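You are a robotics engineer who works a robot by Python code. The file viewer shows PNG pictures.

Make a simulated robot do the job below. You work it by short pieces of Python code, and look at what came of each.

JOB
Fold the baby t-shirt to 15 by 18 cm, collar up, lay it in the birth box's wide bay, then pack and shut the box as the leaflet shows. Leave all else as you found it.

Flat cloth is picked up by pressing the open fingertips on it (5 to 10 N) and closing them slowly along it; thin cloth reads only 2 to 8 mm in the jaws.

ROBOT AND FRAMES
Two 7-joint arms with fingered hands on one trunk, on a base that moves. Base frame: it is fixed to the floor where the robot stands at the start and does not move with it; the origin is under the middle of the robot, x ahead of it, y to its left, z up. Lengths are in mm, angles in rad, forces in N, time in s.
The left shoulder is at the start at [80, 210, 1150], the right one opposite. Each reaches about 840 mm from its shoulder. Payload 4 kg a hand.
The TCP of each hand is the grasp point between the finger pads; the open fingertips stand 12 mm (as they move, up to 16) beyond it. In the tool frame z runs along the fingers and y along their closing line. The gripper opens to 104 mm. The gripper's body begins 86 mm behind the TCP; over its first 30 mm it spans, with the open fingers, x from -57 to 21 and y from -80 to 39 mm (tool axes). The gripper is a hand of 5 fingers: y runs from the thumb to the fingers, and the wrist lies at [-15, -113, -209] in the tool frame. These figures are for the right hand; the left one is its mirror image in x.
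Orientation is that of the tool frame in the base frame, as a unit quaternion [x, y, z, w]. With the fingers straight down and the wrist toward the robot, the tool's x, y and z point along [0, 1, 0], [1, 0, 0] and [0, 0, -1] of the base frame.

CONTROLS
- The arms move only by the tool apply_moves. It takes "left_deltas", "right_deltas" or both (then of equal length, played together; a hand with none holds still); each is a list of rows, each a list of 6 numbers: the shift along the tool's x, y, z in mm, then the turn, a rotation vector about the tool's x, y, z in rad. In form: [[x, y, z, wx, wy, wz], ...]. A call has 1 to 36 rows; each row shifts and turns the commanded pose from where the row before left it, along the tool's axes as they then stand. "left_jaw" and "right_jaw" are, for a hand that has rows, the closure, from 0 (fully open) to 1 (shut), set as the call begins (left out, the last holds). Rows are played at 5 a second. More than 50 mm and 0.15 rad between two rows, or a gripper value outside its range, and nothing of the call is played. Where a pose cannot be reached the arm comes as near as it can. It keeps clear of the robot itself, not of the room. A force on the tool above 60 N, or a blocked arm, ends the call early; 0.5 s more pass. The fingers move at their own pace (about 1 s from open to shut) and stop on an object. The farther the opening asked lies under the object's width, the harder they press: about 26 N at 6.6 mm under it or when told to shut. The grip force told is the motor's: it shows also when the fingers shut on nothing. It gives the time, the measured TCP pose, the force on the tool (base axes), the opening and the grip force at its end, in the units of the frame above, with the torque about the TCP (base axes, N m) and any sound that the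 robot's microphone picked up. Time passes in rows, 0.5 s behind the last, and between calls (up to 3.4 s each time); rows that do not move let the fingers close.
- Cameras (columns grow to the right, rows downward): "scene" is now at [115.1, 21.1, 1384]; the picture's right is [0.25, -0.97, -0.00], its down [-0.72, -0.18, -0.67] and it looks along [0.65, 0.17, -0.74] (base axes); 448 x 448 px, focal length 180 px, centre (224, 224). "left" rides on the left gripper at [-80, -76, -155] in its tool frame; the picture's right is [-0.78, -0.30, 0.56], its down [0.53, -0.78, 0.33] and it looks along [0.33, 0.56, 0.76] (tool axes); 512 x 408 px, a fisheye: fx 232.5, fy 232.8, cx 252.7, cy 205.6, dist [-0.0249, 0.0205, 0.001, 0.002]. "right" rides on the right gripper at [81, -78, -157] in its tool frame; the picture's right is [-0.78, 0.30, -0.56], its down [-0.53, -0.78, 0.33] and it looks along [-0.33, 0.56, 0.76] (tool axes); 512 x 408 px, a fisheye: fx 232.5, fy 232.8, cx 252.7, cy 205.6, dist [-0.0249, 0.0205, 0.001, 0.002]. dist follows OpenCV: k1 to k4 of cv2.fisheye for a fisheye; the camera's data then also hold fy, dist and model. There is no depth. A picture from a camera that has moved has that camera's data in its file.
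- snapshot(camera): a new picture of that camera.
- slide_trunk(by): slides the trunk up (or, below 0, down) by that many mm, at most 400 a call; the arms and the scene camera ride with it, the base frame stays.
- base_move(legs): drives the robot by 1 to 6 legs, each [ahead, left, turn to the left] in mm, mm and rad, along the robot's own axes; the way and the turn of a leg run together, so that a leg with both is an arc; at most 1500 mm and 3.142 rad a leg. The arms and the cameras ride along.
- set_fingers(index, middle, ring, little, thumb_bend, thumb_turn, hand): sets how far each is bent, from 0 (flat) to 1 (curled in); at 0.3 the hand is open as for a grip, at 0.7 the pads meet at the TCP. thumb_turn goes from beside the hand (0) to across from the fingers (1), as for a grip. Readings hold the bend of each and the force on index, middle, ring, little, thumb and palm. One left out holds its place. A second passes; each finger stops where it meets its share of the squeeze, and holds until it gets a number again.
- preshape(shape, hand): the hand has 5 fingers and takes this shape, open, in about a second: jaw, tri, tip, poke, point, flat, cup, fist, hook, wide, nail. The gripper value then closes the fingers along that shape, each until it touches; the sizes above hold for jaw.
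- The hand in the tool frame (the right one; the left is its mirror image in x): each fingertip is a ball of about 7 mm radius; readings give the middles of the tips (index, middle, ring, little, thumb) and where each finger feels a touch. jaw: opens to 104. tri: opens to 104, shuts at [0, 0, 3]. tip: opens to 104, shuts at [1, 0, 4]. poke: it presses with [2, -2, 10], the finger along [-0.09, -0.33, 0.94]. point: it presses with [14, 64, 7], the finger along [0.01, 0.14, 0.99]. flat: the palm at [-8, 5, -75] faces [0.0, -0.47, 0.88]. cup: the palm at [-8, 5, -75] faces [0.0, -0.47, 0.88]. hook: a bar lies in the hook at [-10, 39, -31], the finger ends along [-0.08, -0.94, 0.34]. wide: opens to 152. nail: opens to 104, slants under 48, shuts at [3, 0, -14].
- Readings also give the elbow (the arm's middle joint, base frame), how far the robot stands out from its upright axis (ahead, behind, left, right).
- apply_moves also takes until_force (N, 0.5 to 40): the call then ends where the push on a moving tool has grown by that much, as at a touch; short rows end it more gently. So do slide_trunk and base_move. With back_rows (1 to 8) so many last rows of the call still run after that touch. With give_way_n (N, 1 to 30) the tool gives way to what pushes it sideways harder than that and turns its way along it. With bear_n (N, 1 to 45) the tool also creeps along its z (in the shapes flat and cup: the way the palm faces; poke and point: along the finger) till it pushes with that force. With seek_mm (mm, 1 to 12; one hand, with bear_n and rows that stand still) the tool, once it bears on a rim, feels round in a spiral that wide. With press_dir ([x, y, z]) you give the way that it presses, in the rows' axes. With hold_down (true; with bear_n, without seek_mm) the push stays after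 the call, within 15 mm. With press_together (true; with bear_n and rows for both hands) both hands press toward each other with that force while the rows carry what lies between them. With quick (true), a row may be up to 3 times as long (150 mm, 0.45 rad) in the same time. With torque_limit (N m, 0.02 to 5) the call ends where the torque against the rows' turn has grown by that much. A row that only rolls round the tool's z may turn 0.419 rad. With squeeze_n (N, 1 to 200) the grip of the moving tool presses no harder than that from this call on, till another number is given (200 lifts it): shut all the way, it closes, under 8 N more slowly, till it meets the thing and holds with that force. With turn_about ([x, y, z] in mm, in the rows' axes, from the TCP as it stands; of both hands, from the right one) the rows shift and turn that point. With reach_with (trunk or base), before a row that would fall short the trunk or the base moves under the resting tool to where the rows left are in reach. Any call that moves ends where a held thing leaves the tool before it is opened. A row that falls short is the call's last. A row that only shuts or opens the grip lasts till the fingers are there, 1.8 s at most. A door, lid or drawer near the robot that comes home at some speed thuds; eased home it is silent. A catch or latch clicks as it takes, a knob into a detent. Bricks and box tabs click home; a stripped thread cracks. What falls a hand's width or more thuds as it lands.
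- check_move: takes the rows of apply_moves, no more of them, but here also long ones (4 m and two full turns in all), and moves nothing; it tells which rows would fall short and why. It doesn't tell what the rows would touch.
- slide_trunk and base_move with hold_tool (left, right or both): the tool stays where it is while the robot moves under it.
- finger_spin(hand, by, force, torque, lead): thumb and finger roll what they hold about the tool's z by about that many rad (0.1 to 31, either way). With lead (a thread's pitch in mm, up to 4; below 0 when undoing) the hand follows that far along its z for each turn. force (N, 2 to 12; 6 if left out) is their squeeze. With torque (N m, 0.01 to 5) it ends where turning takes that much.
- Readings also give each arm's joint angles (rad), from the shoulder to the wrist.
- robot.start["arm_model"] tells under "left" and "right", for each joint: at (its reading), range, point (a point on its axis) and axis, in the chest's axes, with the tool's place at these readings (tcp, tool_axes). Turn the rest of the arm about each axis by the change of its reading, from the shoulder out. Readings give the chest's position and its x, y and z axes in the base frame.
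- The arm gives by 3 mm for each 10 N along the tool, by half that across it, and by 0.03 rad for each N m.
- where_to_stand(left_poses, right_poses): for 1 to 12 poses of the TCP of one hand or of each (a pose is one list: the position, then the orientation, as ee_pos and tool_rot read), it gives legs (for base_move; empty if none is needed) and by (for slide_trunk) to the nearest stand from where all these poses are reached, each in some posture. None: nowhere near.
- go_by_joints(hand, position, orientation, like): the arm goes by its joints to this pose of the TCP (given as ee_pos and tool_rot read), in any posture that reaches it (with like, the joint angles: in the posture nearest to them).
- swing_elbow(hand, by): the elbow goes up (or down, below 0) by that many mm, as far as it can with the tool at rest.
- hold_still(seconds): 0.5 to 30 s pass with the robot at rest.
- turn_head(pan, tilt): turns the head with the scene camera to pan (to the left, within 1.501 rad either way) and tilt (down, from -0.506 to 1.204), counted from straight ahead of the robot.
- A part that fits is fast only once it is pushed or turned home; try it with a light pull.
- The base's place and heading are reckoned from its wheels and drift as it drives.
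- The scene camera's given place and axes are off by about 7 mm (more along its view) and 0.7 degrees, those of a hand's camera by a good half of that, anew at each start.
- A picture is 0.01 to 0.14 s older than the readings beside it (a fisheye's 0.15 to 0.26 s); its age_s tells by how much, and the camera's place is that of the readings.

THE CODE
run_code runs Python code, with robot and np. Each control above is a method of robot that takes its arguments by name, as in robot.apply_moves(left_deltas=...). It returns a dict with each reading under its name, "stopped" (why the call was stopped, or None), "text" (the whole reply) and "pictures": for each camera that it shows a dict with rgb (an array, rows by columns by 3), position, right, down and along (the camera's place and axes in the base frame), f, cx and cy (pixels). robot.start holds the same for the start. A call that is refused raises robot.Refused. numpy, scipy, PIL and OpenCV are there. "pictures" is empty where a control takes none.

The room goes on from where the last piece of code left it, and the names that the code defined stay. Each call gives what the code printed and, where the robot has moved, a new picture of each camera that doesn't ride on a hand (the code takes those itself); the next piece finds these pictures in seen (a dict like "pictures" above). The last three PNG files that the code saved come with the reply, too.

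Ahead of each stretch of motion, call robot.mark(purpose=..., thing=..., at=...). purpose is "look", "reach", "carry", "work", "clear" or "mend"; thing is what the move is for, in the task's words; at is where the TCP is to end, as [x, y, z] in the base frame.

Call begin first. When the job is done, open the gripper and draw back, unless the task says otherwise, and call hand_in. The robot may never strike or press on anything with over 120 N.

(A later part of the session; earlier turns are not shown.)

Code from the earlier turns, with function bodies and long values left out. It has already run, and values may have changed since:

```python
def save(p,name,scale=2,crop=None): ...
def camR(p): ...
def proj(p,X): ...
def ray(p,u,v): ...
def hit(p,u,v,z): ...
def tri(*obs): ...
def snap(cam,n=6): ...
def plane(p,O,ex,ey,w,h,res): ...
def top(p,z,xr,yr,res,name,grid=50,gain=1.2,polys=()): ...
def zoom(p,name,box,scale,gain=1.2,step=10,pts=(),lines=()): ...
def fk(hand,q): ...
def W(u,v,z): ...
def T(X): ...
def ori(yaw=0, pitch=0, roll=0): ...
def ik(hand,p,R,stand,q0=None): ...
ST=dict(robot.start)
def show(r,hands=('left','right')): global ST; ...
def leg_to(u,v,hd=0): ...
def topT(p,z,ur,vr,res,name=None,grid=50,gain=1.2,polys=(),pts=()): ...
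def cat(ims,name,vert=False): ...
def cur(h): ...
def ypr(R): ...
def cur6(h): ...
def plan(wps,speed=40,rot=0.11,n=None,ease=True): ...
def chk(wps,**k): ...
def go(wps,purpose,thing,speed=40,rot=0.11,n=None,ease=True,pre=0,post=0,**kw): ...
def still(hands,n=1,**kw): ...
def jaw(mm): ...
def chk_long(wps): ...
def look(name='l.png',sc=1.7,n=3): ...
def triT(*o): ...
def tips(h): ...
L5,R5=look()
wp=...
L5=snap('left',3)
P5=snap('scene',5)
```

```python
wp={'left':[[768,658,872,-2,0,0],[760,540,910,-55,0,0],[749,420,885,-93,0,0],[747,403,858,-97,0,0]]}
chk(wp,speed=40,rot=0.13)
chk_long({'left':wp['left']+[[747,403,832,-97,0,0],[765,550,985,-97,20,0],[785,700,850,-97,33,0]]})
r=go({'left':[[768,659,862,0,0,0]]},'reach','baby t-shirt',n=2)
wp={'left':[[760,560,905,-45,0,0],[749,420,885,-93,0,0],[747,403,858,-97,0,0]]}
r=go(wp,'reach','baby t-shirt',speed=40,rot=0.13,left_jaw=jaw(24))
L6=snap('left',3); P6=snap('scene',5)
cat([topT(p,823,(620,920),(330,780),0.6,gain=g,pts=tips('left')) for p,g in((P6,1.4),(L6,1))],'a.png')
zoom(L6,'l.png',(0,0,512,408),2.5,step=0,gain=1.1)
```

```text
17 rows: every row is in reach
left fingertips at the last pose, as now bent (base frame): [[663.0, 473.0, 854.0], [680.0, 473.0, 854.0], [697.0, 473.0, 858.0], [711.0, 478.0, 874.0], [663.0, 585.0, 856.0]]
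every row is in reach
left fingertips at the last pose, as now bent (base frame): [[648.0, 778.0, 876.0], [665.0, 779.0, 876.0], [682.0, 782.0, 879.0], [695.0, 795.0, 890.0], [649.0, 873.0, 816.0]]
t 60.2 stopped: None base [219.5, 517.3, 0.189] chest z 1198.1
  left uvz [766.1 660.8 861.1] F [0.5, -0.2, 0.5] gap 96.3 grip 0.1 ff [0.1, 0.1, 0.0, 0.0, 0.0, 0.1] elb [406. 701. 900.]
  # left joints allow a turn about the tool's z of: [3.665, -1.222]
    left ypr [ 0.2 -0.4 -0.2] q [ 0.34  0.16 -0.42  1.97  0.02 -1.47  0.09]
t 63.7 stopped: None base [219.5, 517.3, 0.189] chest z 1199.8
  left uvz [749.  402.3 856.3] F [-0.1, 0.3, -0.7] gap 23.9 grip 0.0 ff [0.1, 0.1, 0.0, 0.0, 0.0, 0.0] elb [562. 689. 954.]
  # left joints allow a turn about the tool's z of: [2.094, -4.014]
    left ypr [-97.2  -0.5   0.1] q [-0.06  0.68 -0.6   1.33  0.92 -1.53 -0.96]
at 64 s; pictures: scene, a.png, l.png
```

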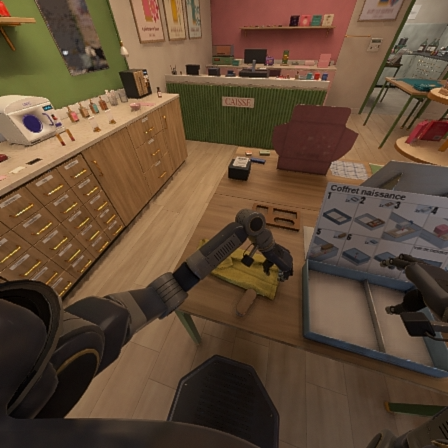

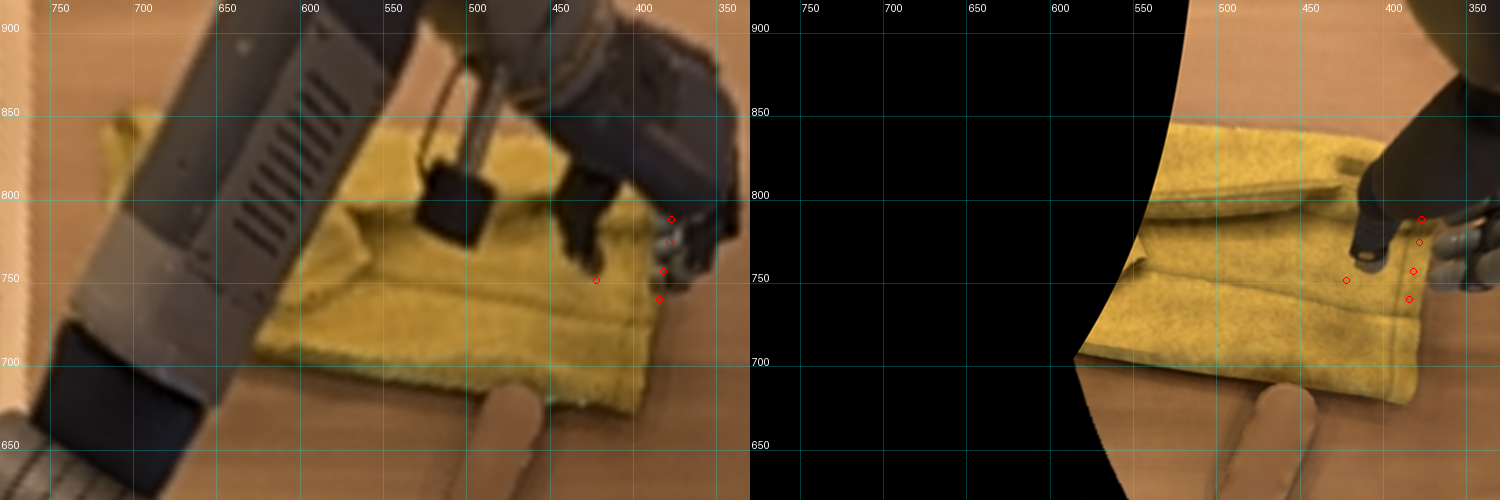

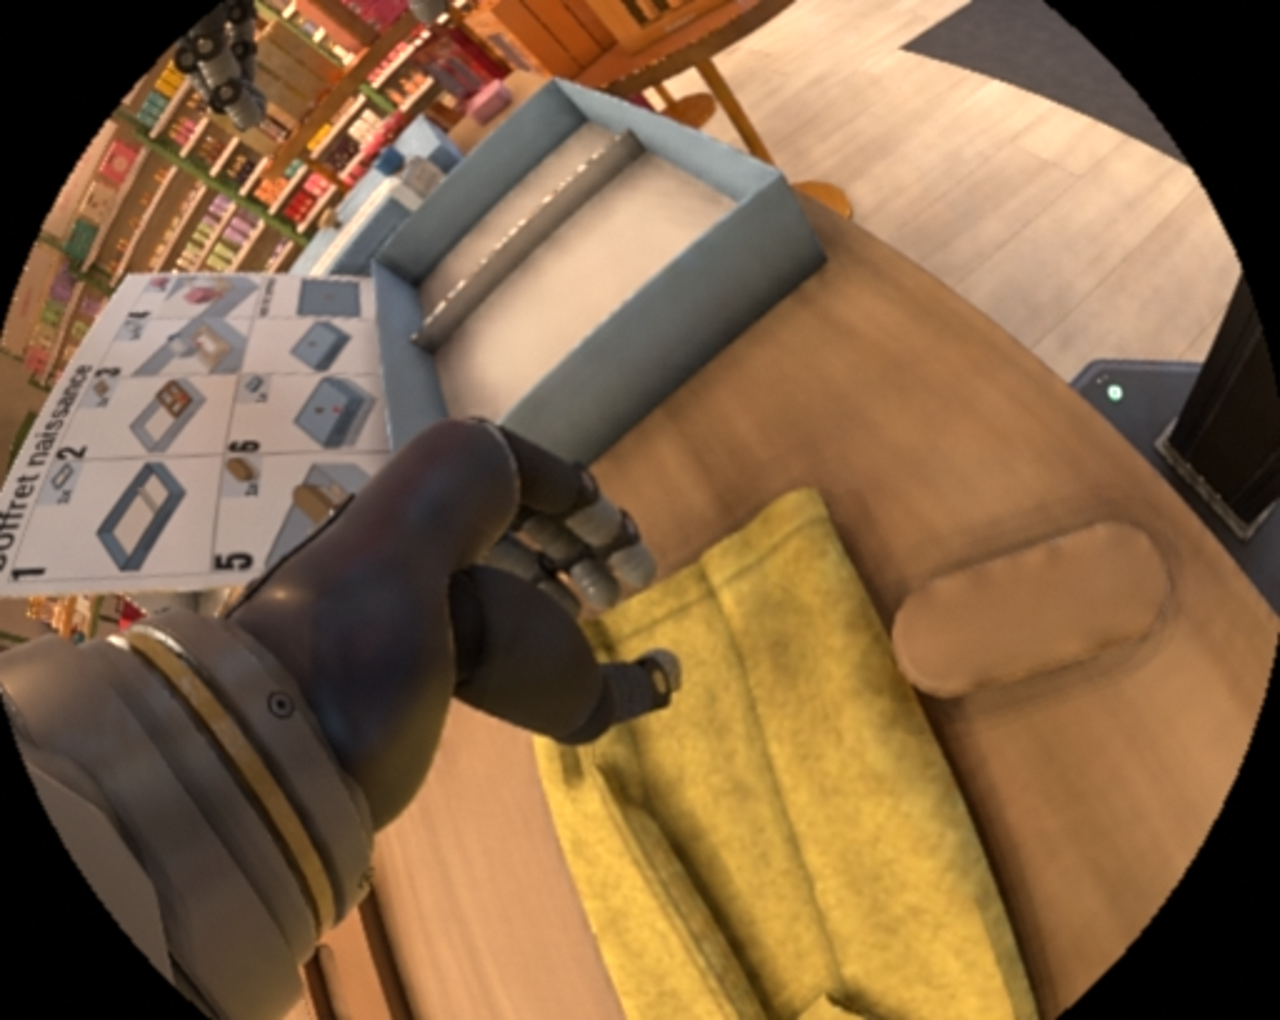

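```python
r=go({'left':[[747,393,835,-97,0,0]]},'reach','baby t-shirt',n=3)
robot.mark(purpose='work',thing='baby t-shirt',at=W(747,393,832).tolist())
r=still(['left'],2,bear_n=5.5)
r=still(['left'],8,bear_n=5.5,left_jaw=1)
L6=snap('left',3)
zoom(L6,'l.png',(130,130,450,408),4,step=0,gain=1.1); print(ST['left_fingertips'])
```

```text
t 64.7 stopped: None base [219.5, 517.3, 0.189] chest z 1199.8
  left uvz [747.3 393.1 836.5] F [1.0, -0.8, -0.5] gap 23.9 grip 0.0 ff [0.1, 0.0, 0.1, 0.0, 0.1, 0.0] elb [553. 686. 952.]
  # left joints allow a turn about the tool's z of: [1.92, -4.014]
    left ypr [-97.    0.4  -0.4] q [-0.08  0.66 -0.6   1.28  0.92 -1.47 -0.99]
t 65.4 stopped: None base [219.5, 517.3, 0.189] chest z 1199.8
  left uvz [747.4 393.7 832.9] F [-0.3, -0.5, 3.2] gap 23.9 grip 0.0 ff [0.0, 0.0, 0.0, 0.0, 0.0, 0.0] elb [553. 689. 951.]
  # left joints allow a turn about the tool's z of: [1.92, -4.014]
t 67.5 stopped: None base [219.5, 517.3, 0.189] chest z 1199.8
  left uvz [747.8 392.5 832.3] F [1.0, 1.9, 4.9] gap 0.1 grip 26.2 ff [0.0, 0.1, 0.0, 0.0, 0.1, 0.0] elb [553. 689. 951.]
  # left joints allow a turn about the tool's z of: [1.92, -4.014]
[[-7.3, 3.8, 4.3], [8.3, 4.4, 5.4], [28.2, -0.2, 0.4], [42.4, 1.7, -13.3], [1.1, -7.3, 3.7]]
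at 68 s; pictures: scene, l.png
```

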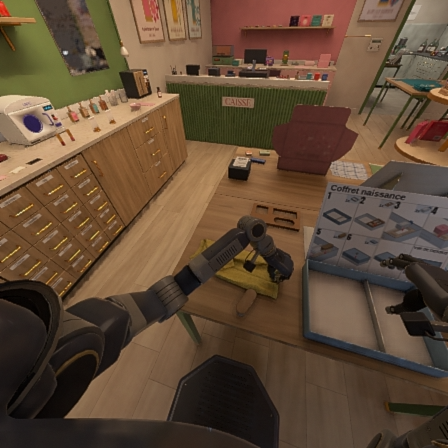

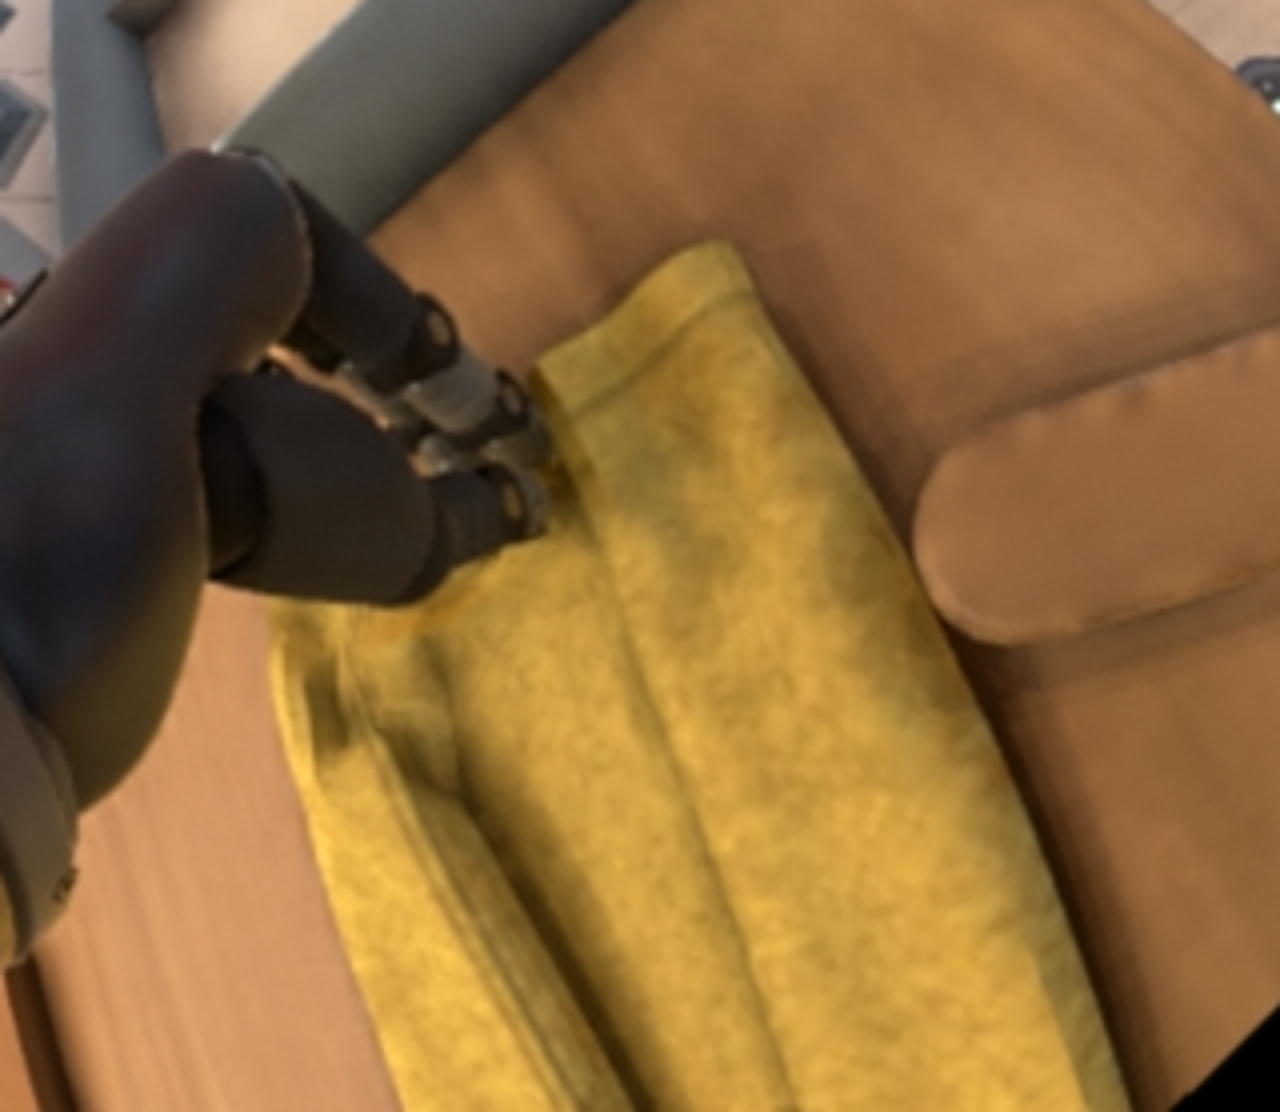

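```python
r=go({'left':[[748,396,852,-97,2,0],[750,406,880,-97,6,0]]},'work','baby t-shirt',speed=16)
L6=snap('left',3)
zoom(L6,'l.png',(130,130,450,408),4,step=0,gain=1.1); print(ST['left_fingertips'])
```

```text
t 68.9 stopped: None base [219.5, 517.3, 0.189] chest z 1199.8
  left uvz [751.4 409.6 879.2] F [-0.4, 0.4, 0.7] gap 0.1 grip 25.7 ff [0.1, 0.0, 0.0, 0.0, 0.1, 0.1] elb [553. 694. 952.]
  # left joints allow a turn about the tool's z of: [2.269, -2.443]
    left ypr [-96.8   6.   -0.2] q [-0.02  0.66 -0.54  1.37  1.   -1.55 -1.  ]
[[-7.3, 3.8, 4.3], [8.3, 4.4, 5.4], [28.2, -0.2, 0.4], [42.4, 1.7, -13.3], [1.1, -7.3, 3.7]]
at 69 s; pictures: scene, l.png
```

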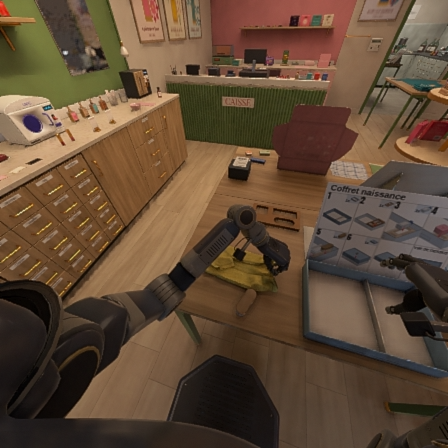

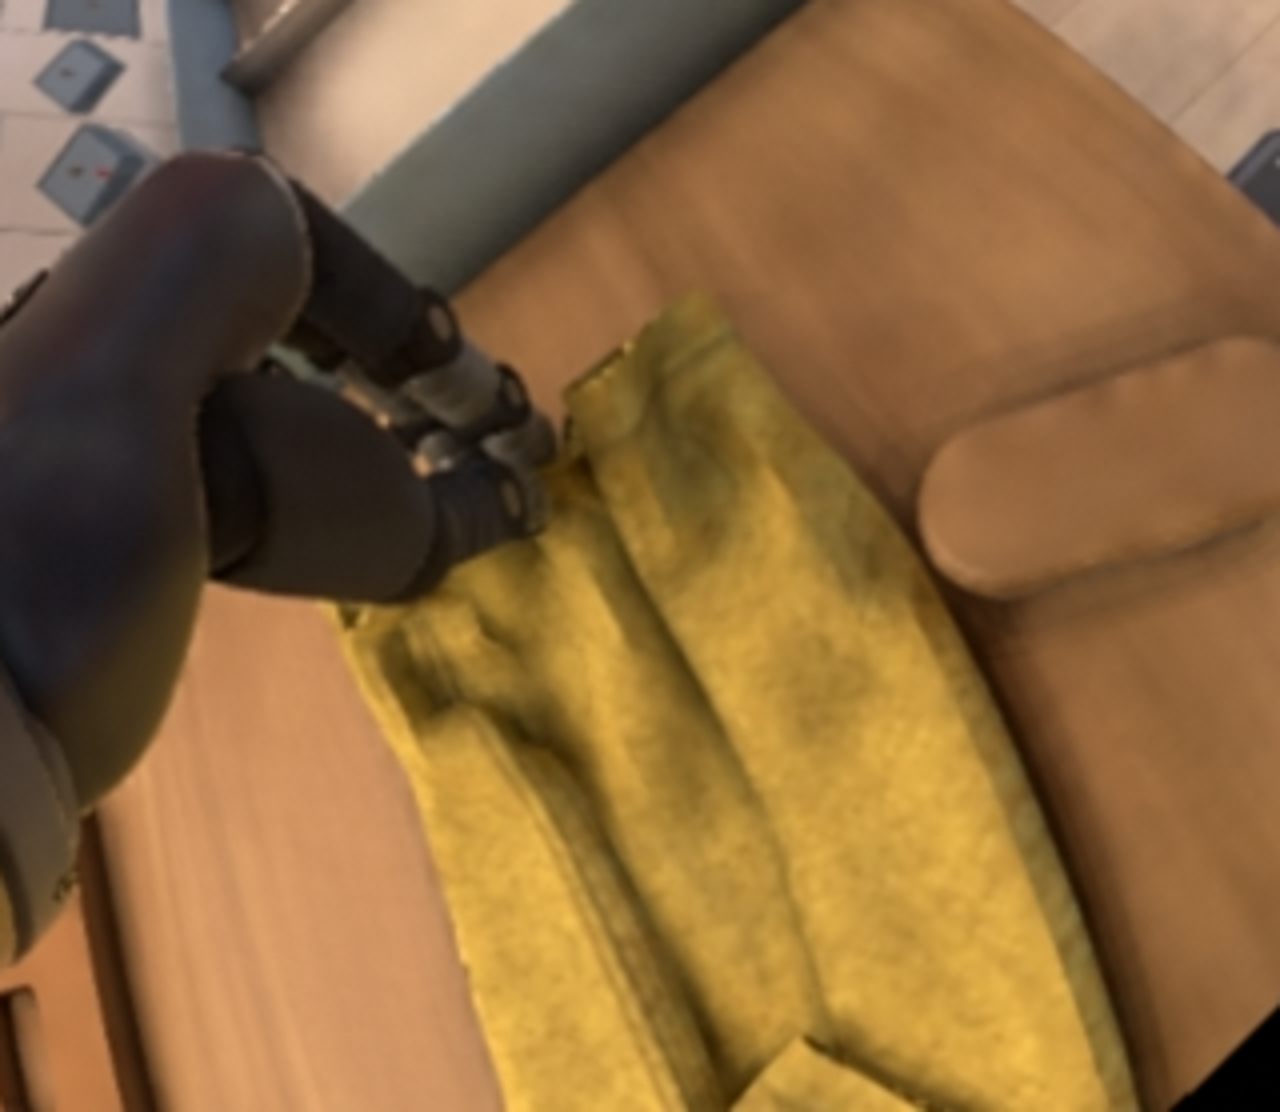

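```python
ax=lambda v:749+(v-393)*0.118
wp={'left':[[ax(v),v,z,-97,p,0] for v,z,p in((445,935,12),(500,970,18),(560,980,23))]}
r=go(wp,'work','baby t-shirt',speed=20)
L6=snap('left',3);P6=snap('scene',5);R6=snap('right',3)
zoom(L6,'l.png',(100,100,512,408),3,step=0,gain=1.1); zoom(P6,'a.png',(160,190,320,330),7,step=0,gain=1.5)
```

```text
t 71.9 stopped: None base [219.5, 517.3, 0.189] chest z 1199.9
  left uvz [767.4 556.5 979.1] F [0.9, 0.0, 0.2] gap 0.1 grip 26.2 ff [0.1, 0.0, 0.0, 0.1, 0.0, 0.0] elb [550. 769. 966.]
  # left joints allow a turn about the tool's z of: [2.094, -2.269]
    left ypr [-97.   22.6   0.2] q [ 0.4   0.74 -0.44  1.42  1.45 -1.84 -1.13]
at 72 s; pictures: scene, l.png, a.png
```

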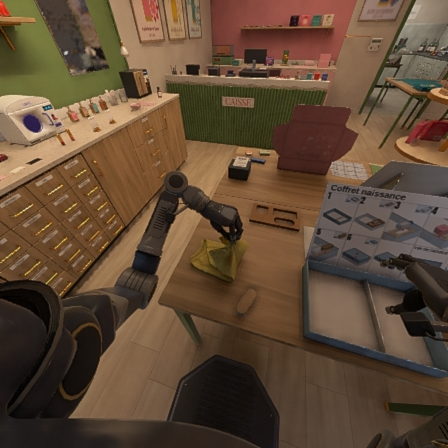

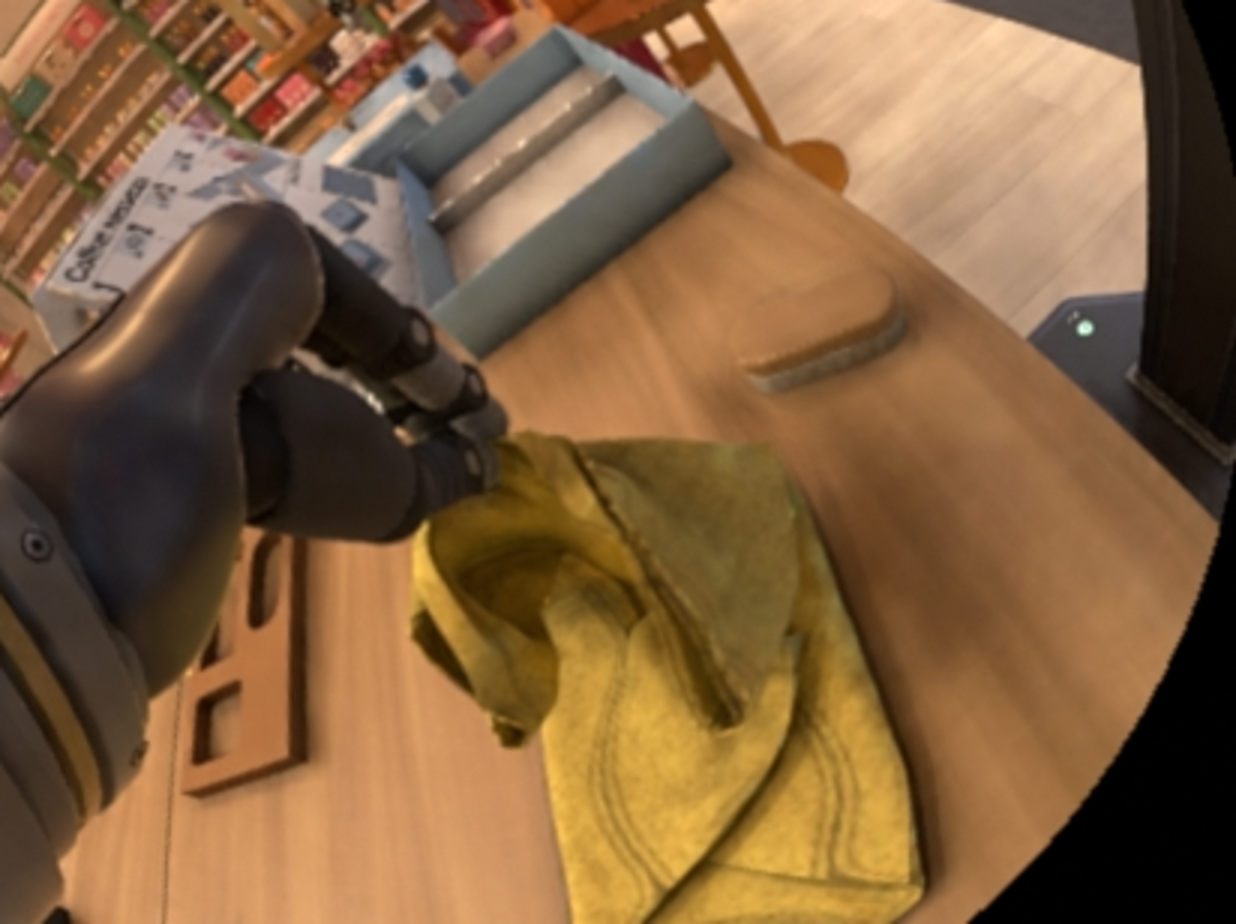

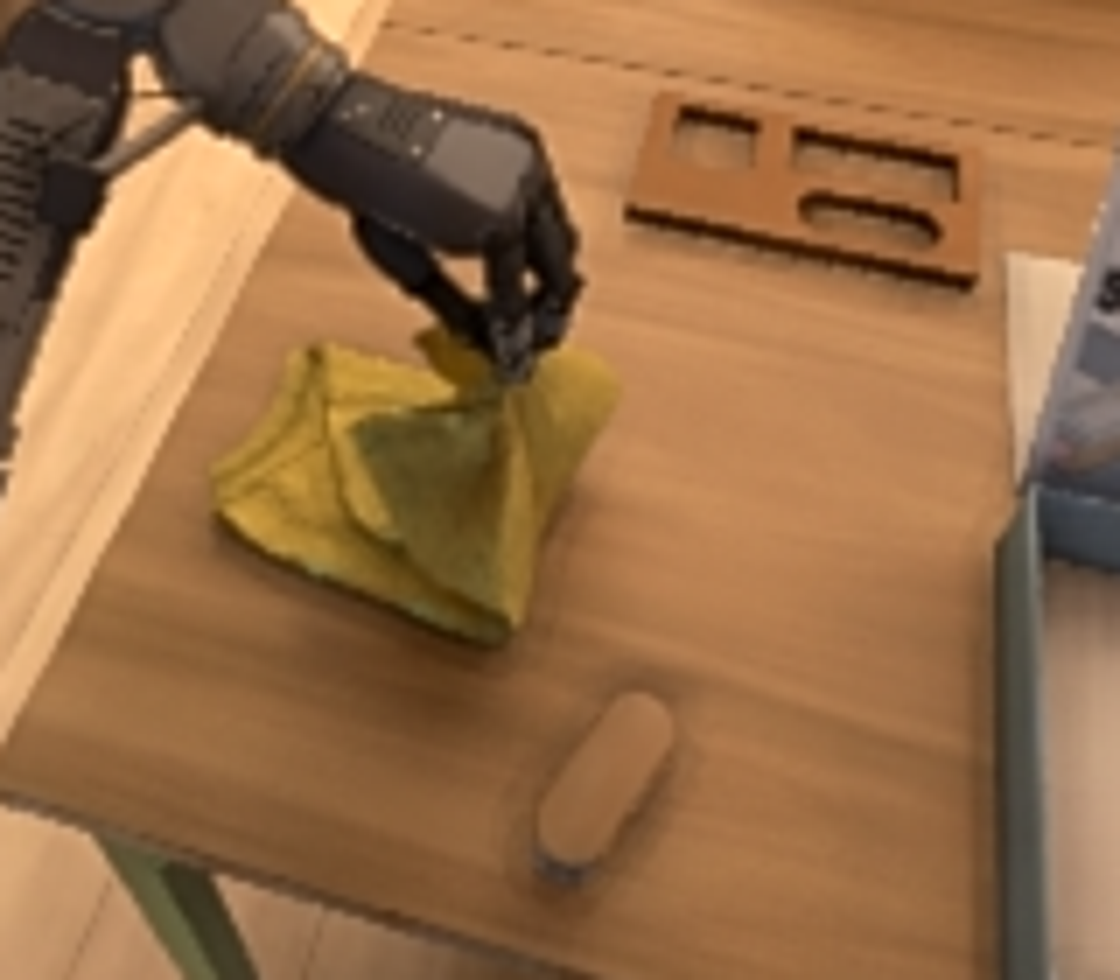

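```python
zoom(R6,'r.png',(0,0,512,408),2.5,step=0,gain=1.1)
zoom(L6,'l.png',(220,220,430,408),6,step=10,gain=1.3); zoom(P6,'a.png',(180,225,260,290),15,step=10,gain=1.6)
```

```text
at 72 s; pictures: r.png, l.png, a.png
```

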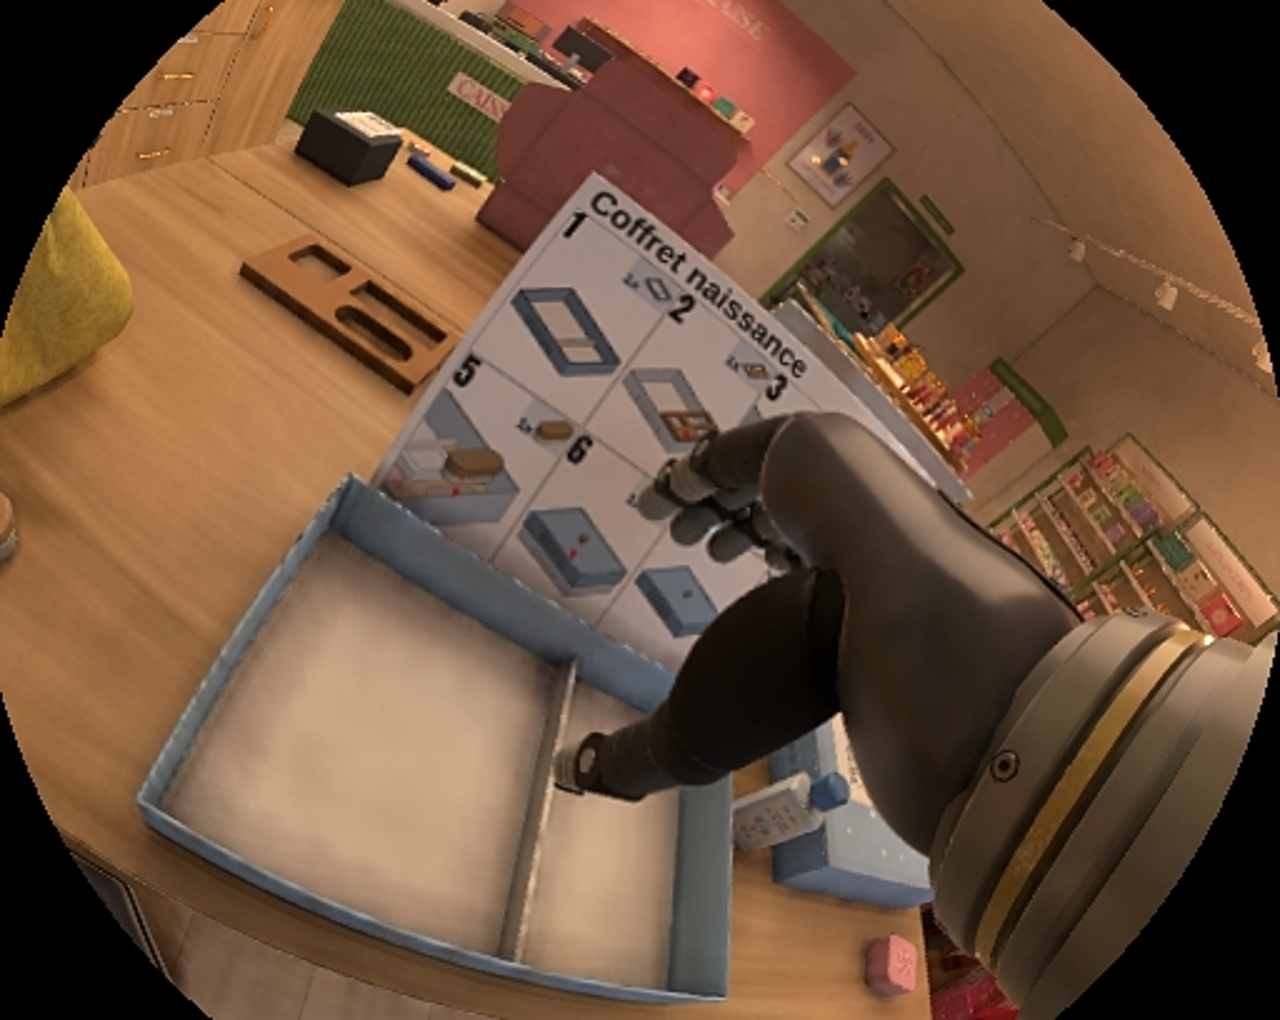

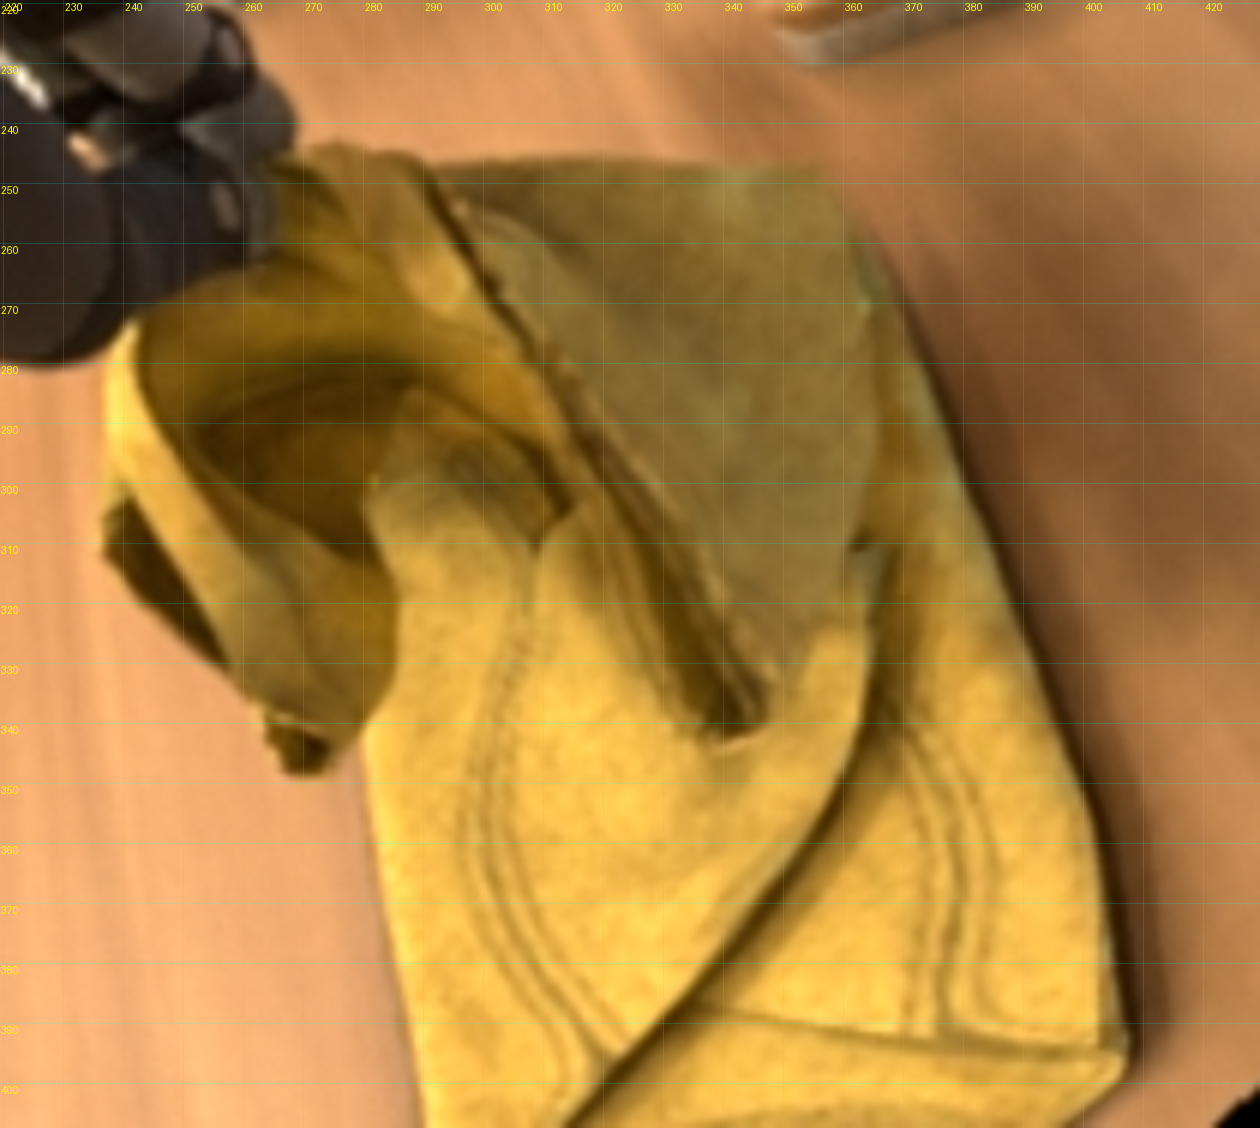

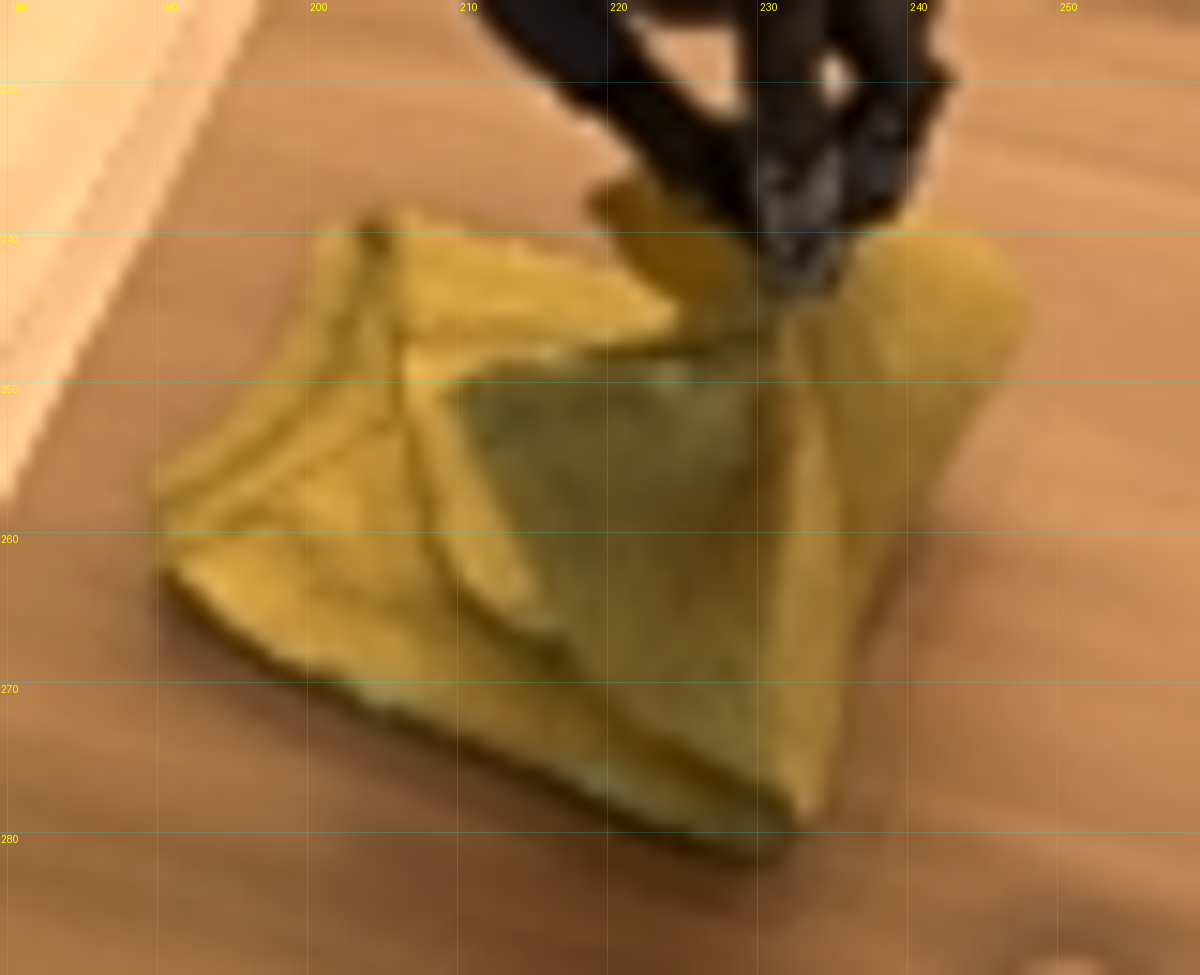

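```python
print('near corner',triT((P6,209,250.5),(L6,341,341)))
print('far corner',triT((P6,218.7,238),(L6,270,348)))
print('near fold',triT((P6,233,280),(L6,356,248)))
print('shoulder near',triT((P6,190,262),(L6,407,398)))
print(T(L6['position']),T(P6['position']))
```

```text
near corner (array([745. , 637.6, 916.1]), [0.7, 2.9])
far corner (array([799.1, 618.9, 927.7]), [1.0, 4.2])
near fold (array([692. , 534.8, 864.1]), [2.3, 6.2])
shoulder near (array([725.2, 706. , 842.9]), [1.7, 6.3])
[ 701.458  695.798 1092.7  ] [ 420.463  496.477 1433.6  ]
at 72 s; pictures: none, as the robot has not moved
```

```python
wp={'left':[[ax(v),v,z,-97,p,0] for v,z,p in((500,970,18),(440,935,12),(402,880,6),(388,840,0))]}
r=go(wp,'mend','baby t-shirt',speed=28)
L6=snap('left',3);P6=snap('scene',5)
zoom(L6,'l.png',(100,100,512,408),3,step=0,gain=1.1)
cat([topT(p,825,(620,920),(330,780),0.6,gain=g) for p,g in((P6,1.4),(L6,1))],'a.png')
```

```text
t 74.6 stopped: None base [219.5, 517.3, 0.189] chest z 1198.6
  left uvz [746.7 388.3 841.4] F [0.6, 0.0, -0.4] gap 0.1 grip 26.1 ff [0.1, 0.1, 0.0, 0.1, 0.1, 0.0] elb [565. 695. 963.]
  # left joints allow a turn about the tool's z of: [1.745, -2.618]
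    left ypr [-97.5   0.5  -0. ] q [-0.03  0.7  -0.72  1.27  0.99 -1.43 -0.95]
at 75 s; pictures: scene, l.png, a.png
```

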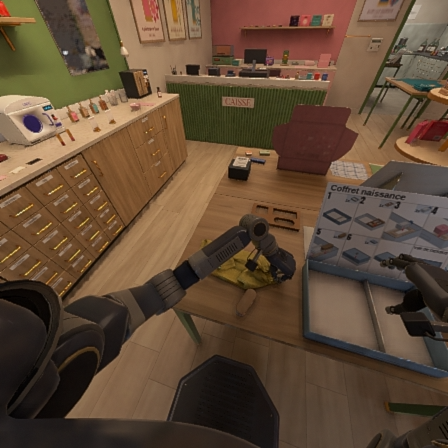

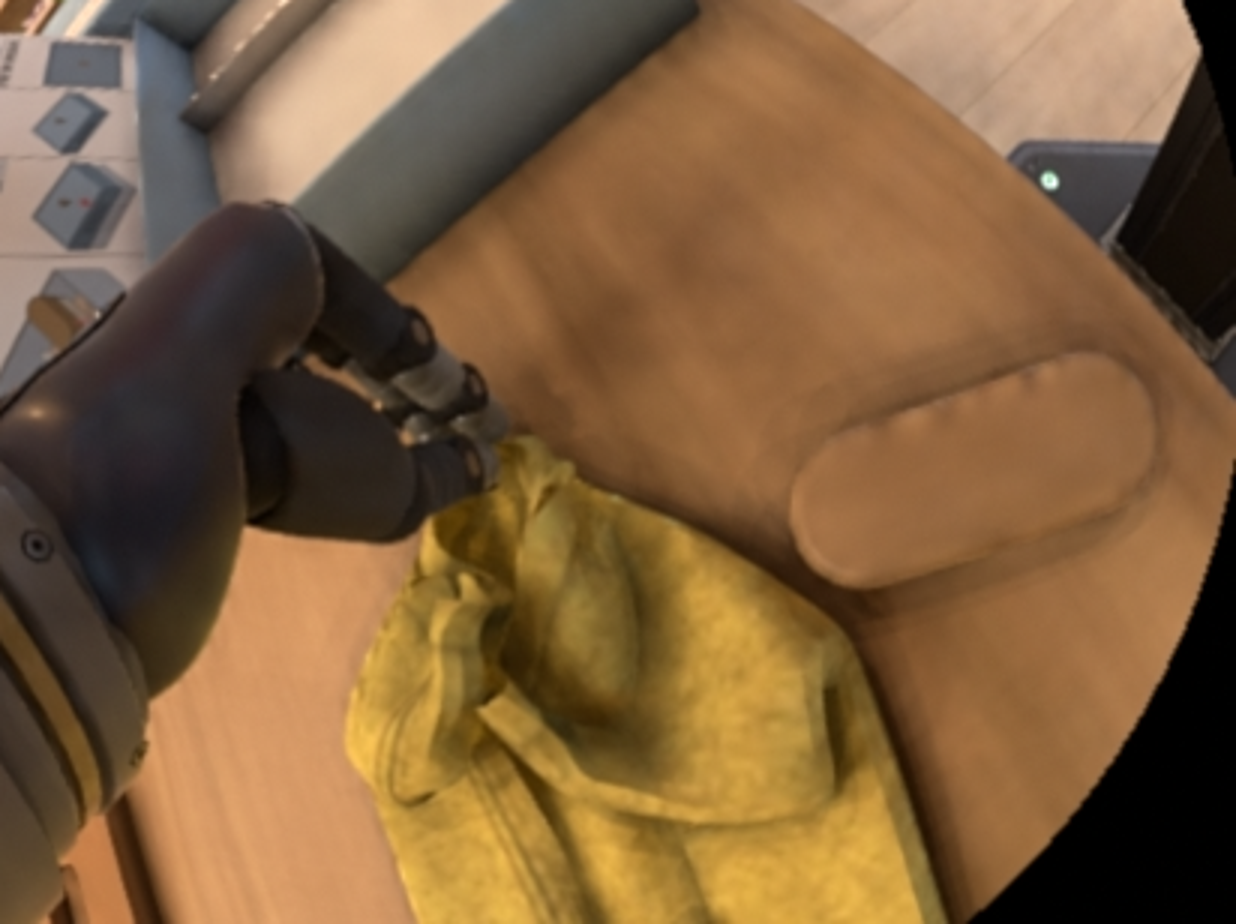

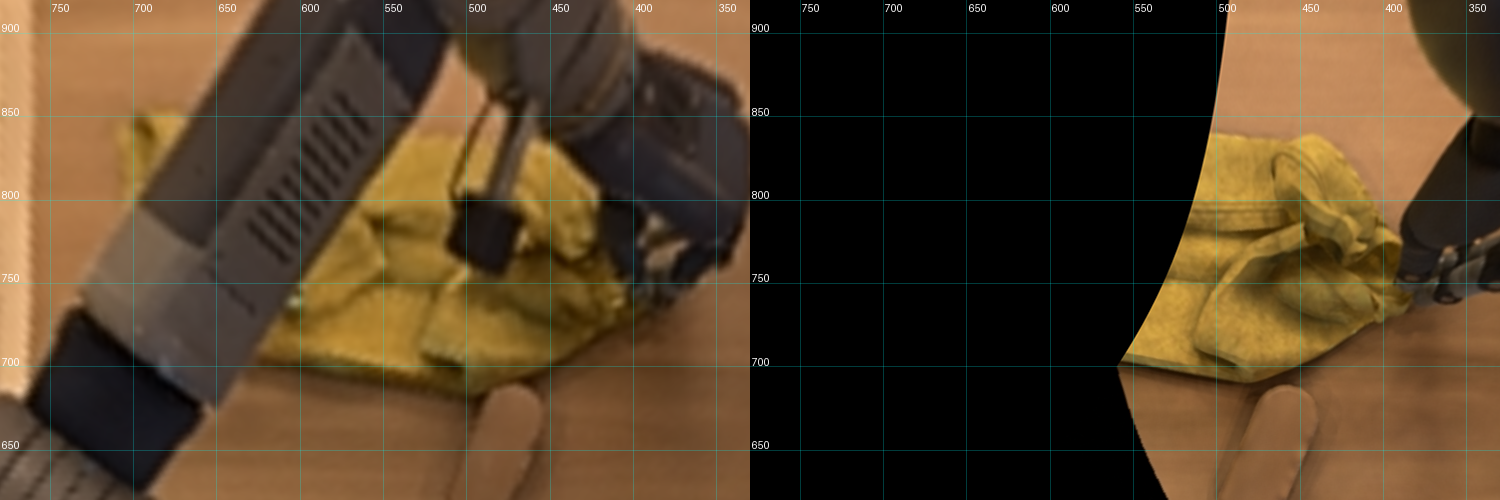

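```python
r=go({'left':[[746,384,860,-97,0,0],[760,430,920,-95,0,0],[800,560,950,-92,0,0]]},'mend','baby t-shirt',speed=35,pre=2,left_jaw=jaw(30))
L7=snap('left',3);P7=snap('scene',6)
zoom(L7,'l.png',(160,60,512,408),3.4,step=0,gain=1.1)
cat([topT(p,828,(620,920),(330,780),0.55,gain=g) for p,g in((P7,1.4),(L7,1))],'a.png')
```

```text
t 77.9 stopped: None base [219.5, 517.3, 0.189] chest z 1199.6
  left uvz [799.1 559.5 951.2] F [0.4, 0.6, 0.1] gap 31.8 grip 0.2 ff [0.1, 0.1, 0.1, 0.0, 0.0, 0.0] elb [583. 766. 990.]
  # left joints allow a turn about the tool's z of: [2.094, -2.094]
    left ypr [-91.9   0.1  -0.1] q [ 0.31  0.87 -0.57  1.39  1.13 -1.82 -1.01]
at 78 s; pictures: scene, l.png, a.png
```

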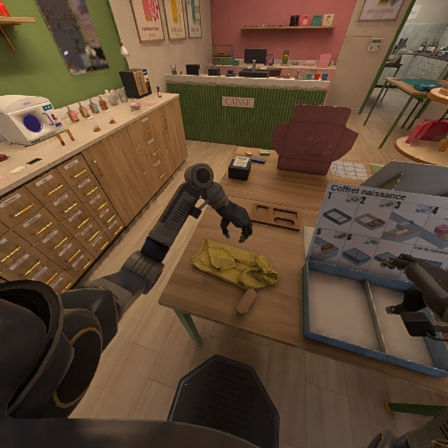

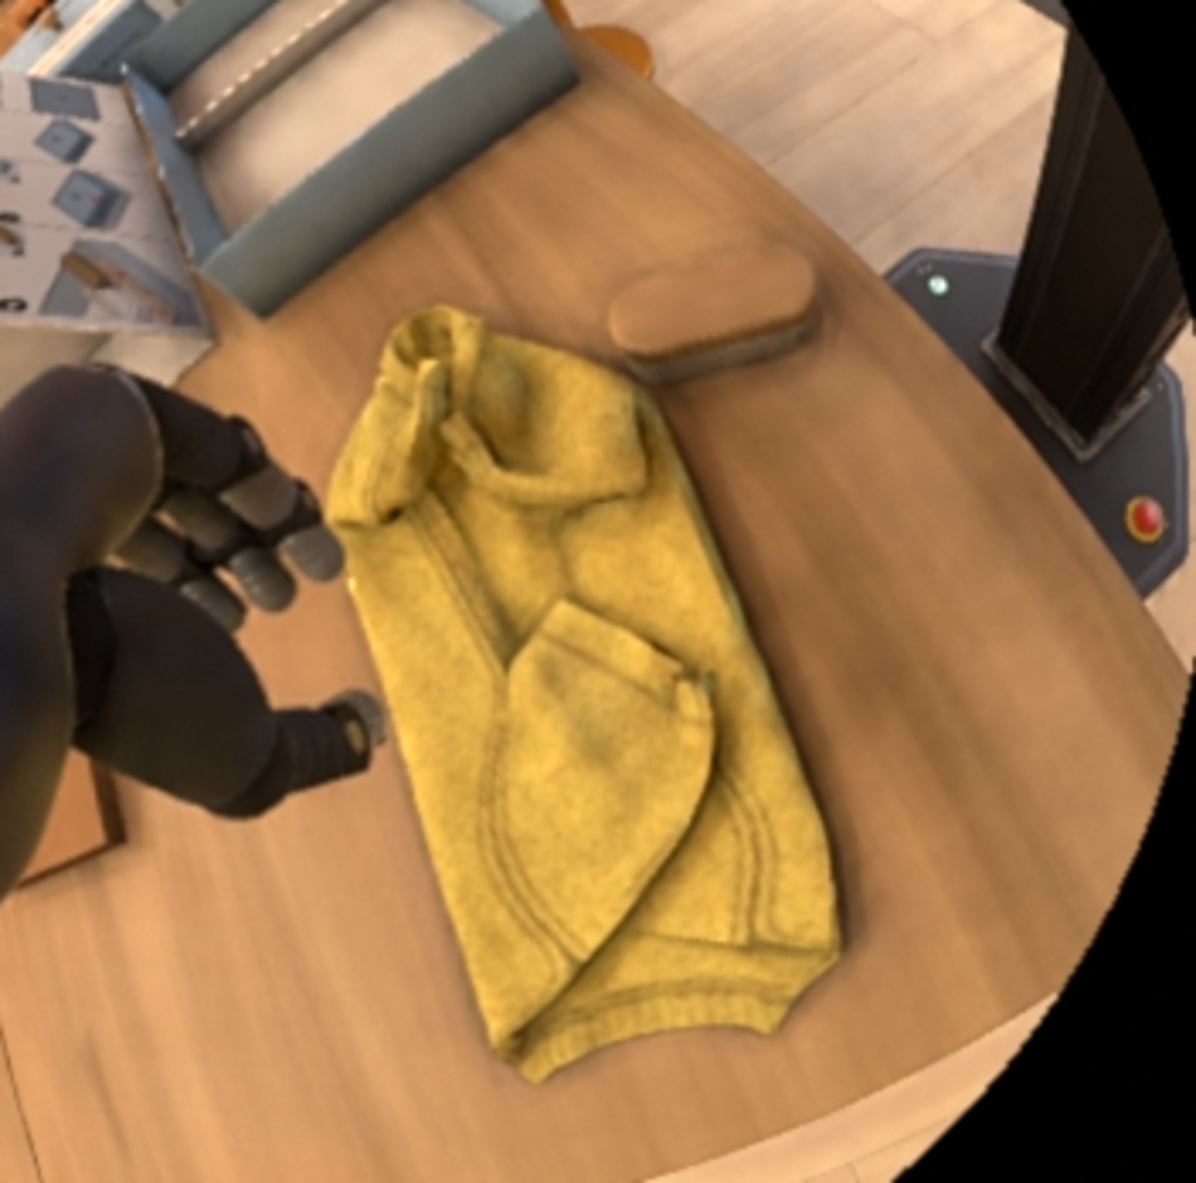

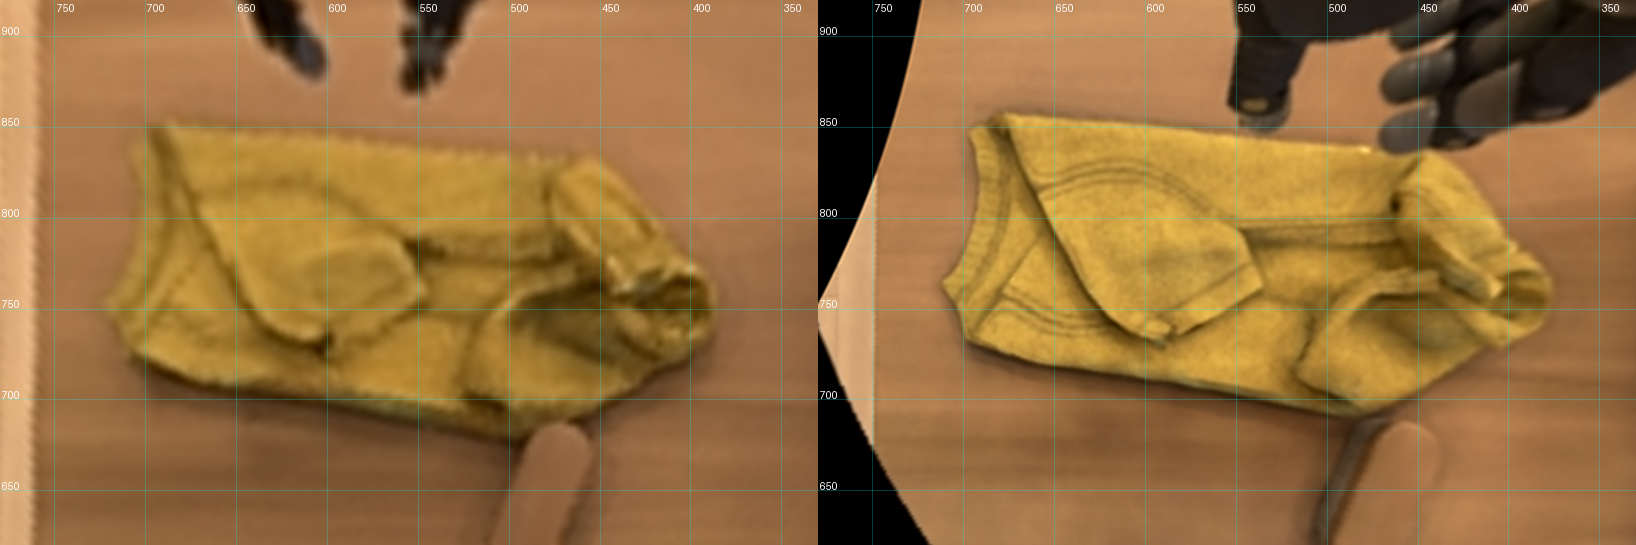

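```python
L7=snap('left',10)
def sharp(im,a=1.2,r=6):
    from PIL import ImageFilter
    return im.filter(ImageFilter.UnsharpMask(radius=r,percent=int(a*100),threshold=0))
sharp(zoom(L7,None,(245,135,370,235),11,step=10,gain=1.15),1.5,14).save('l.png')
sharp(zoom(L6,None,(205,230,400,400),7,step=10,gain=1.15),1.5,10).save('b.png')
P7=snap('scene',15)
sharp(zoom(P7,None,(228,245,285,295),20,step=10,gain=1.6),1.2,20).save('a.png')
```

```text
at 78 s; pictures: l.png, b.png, a.png
```

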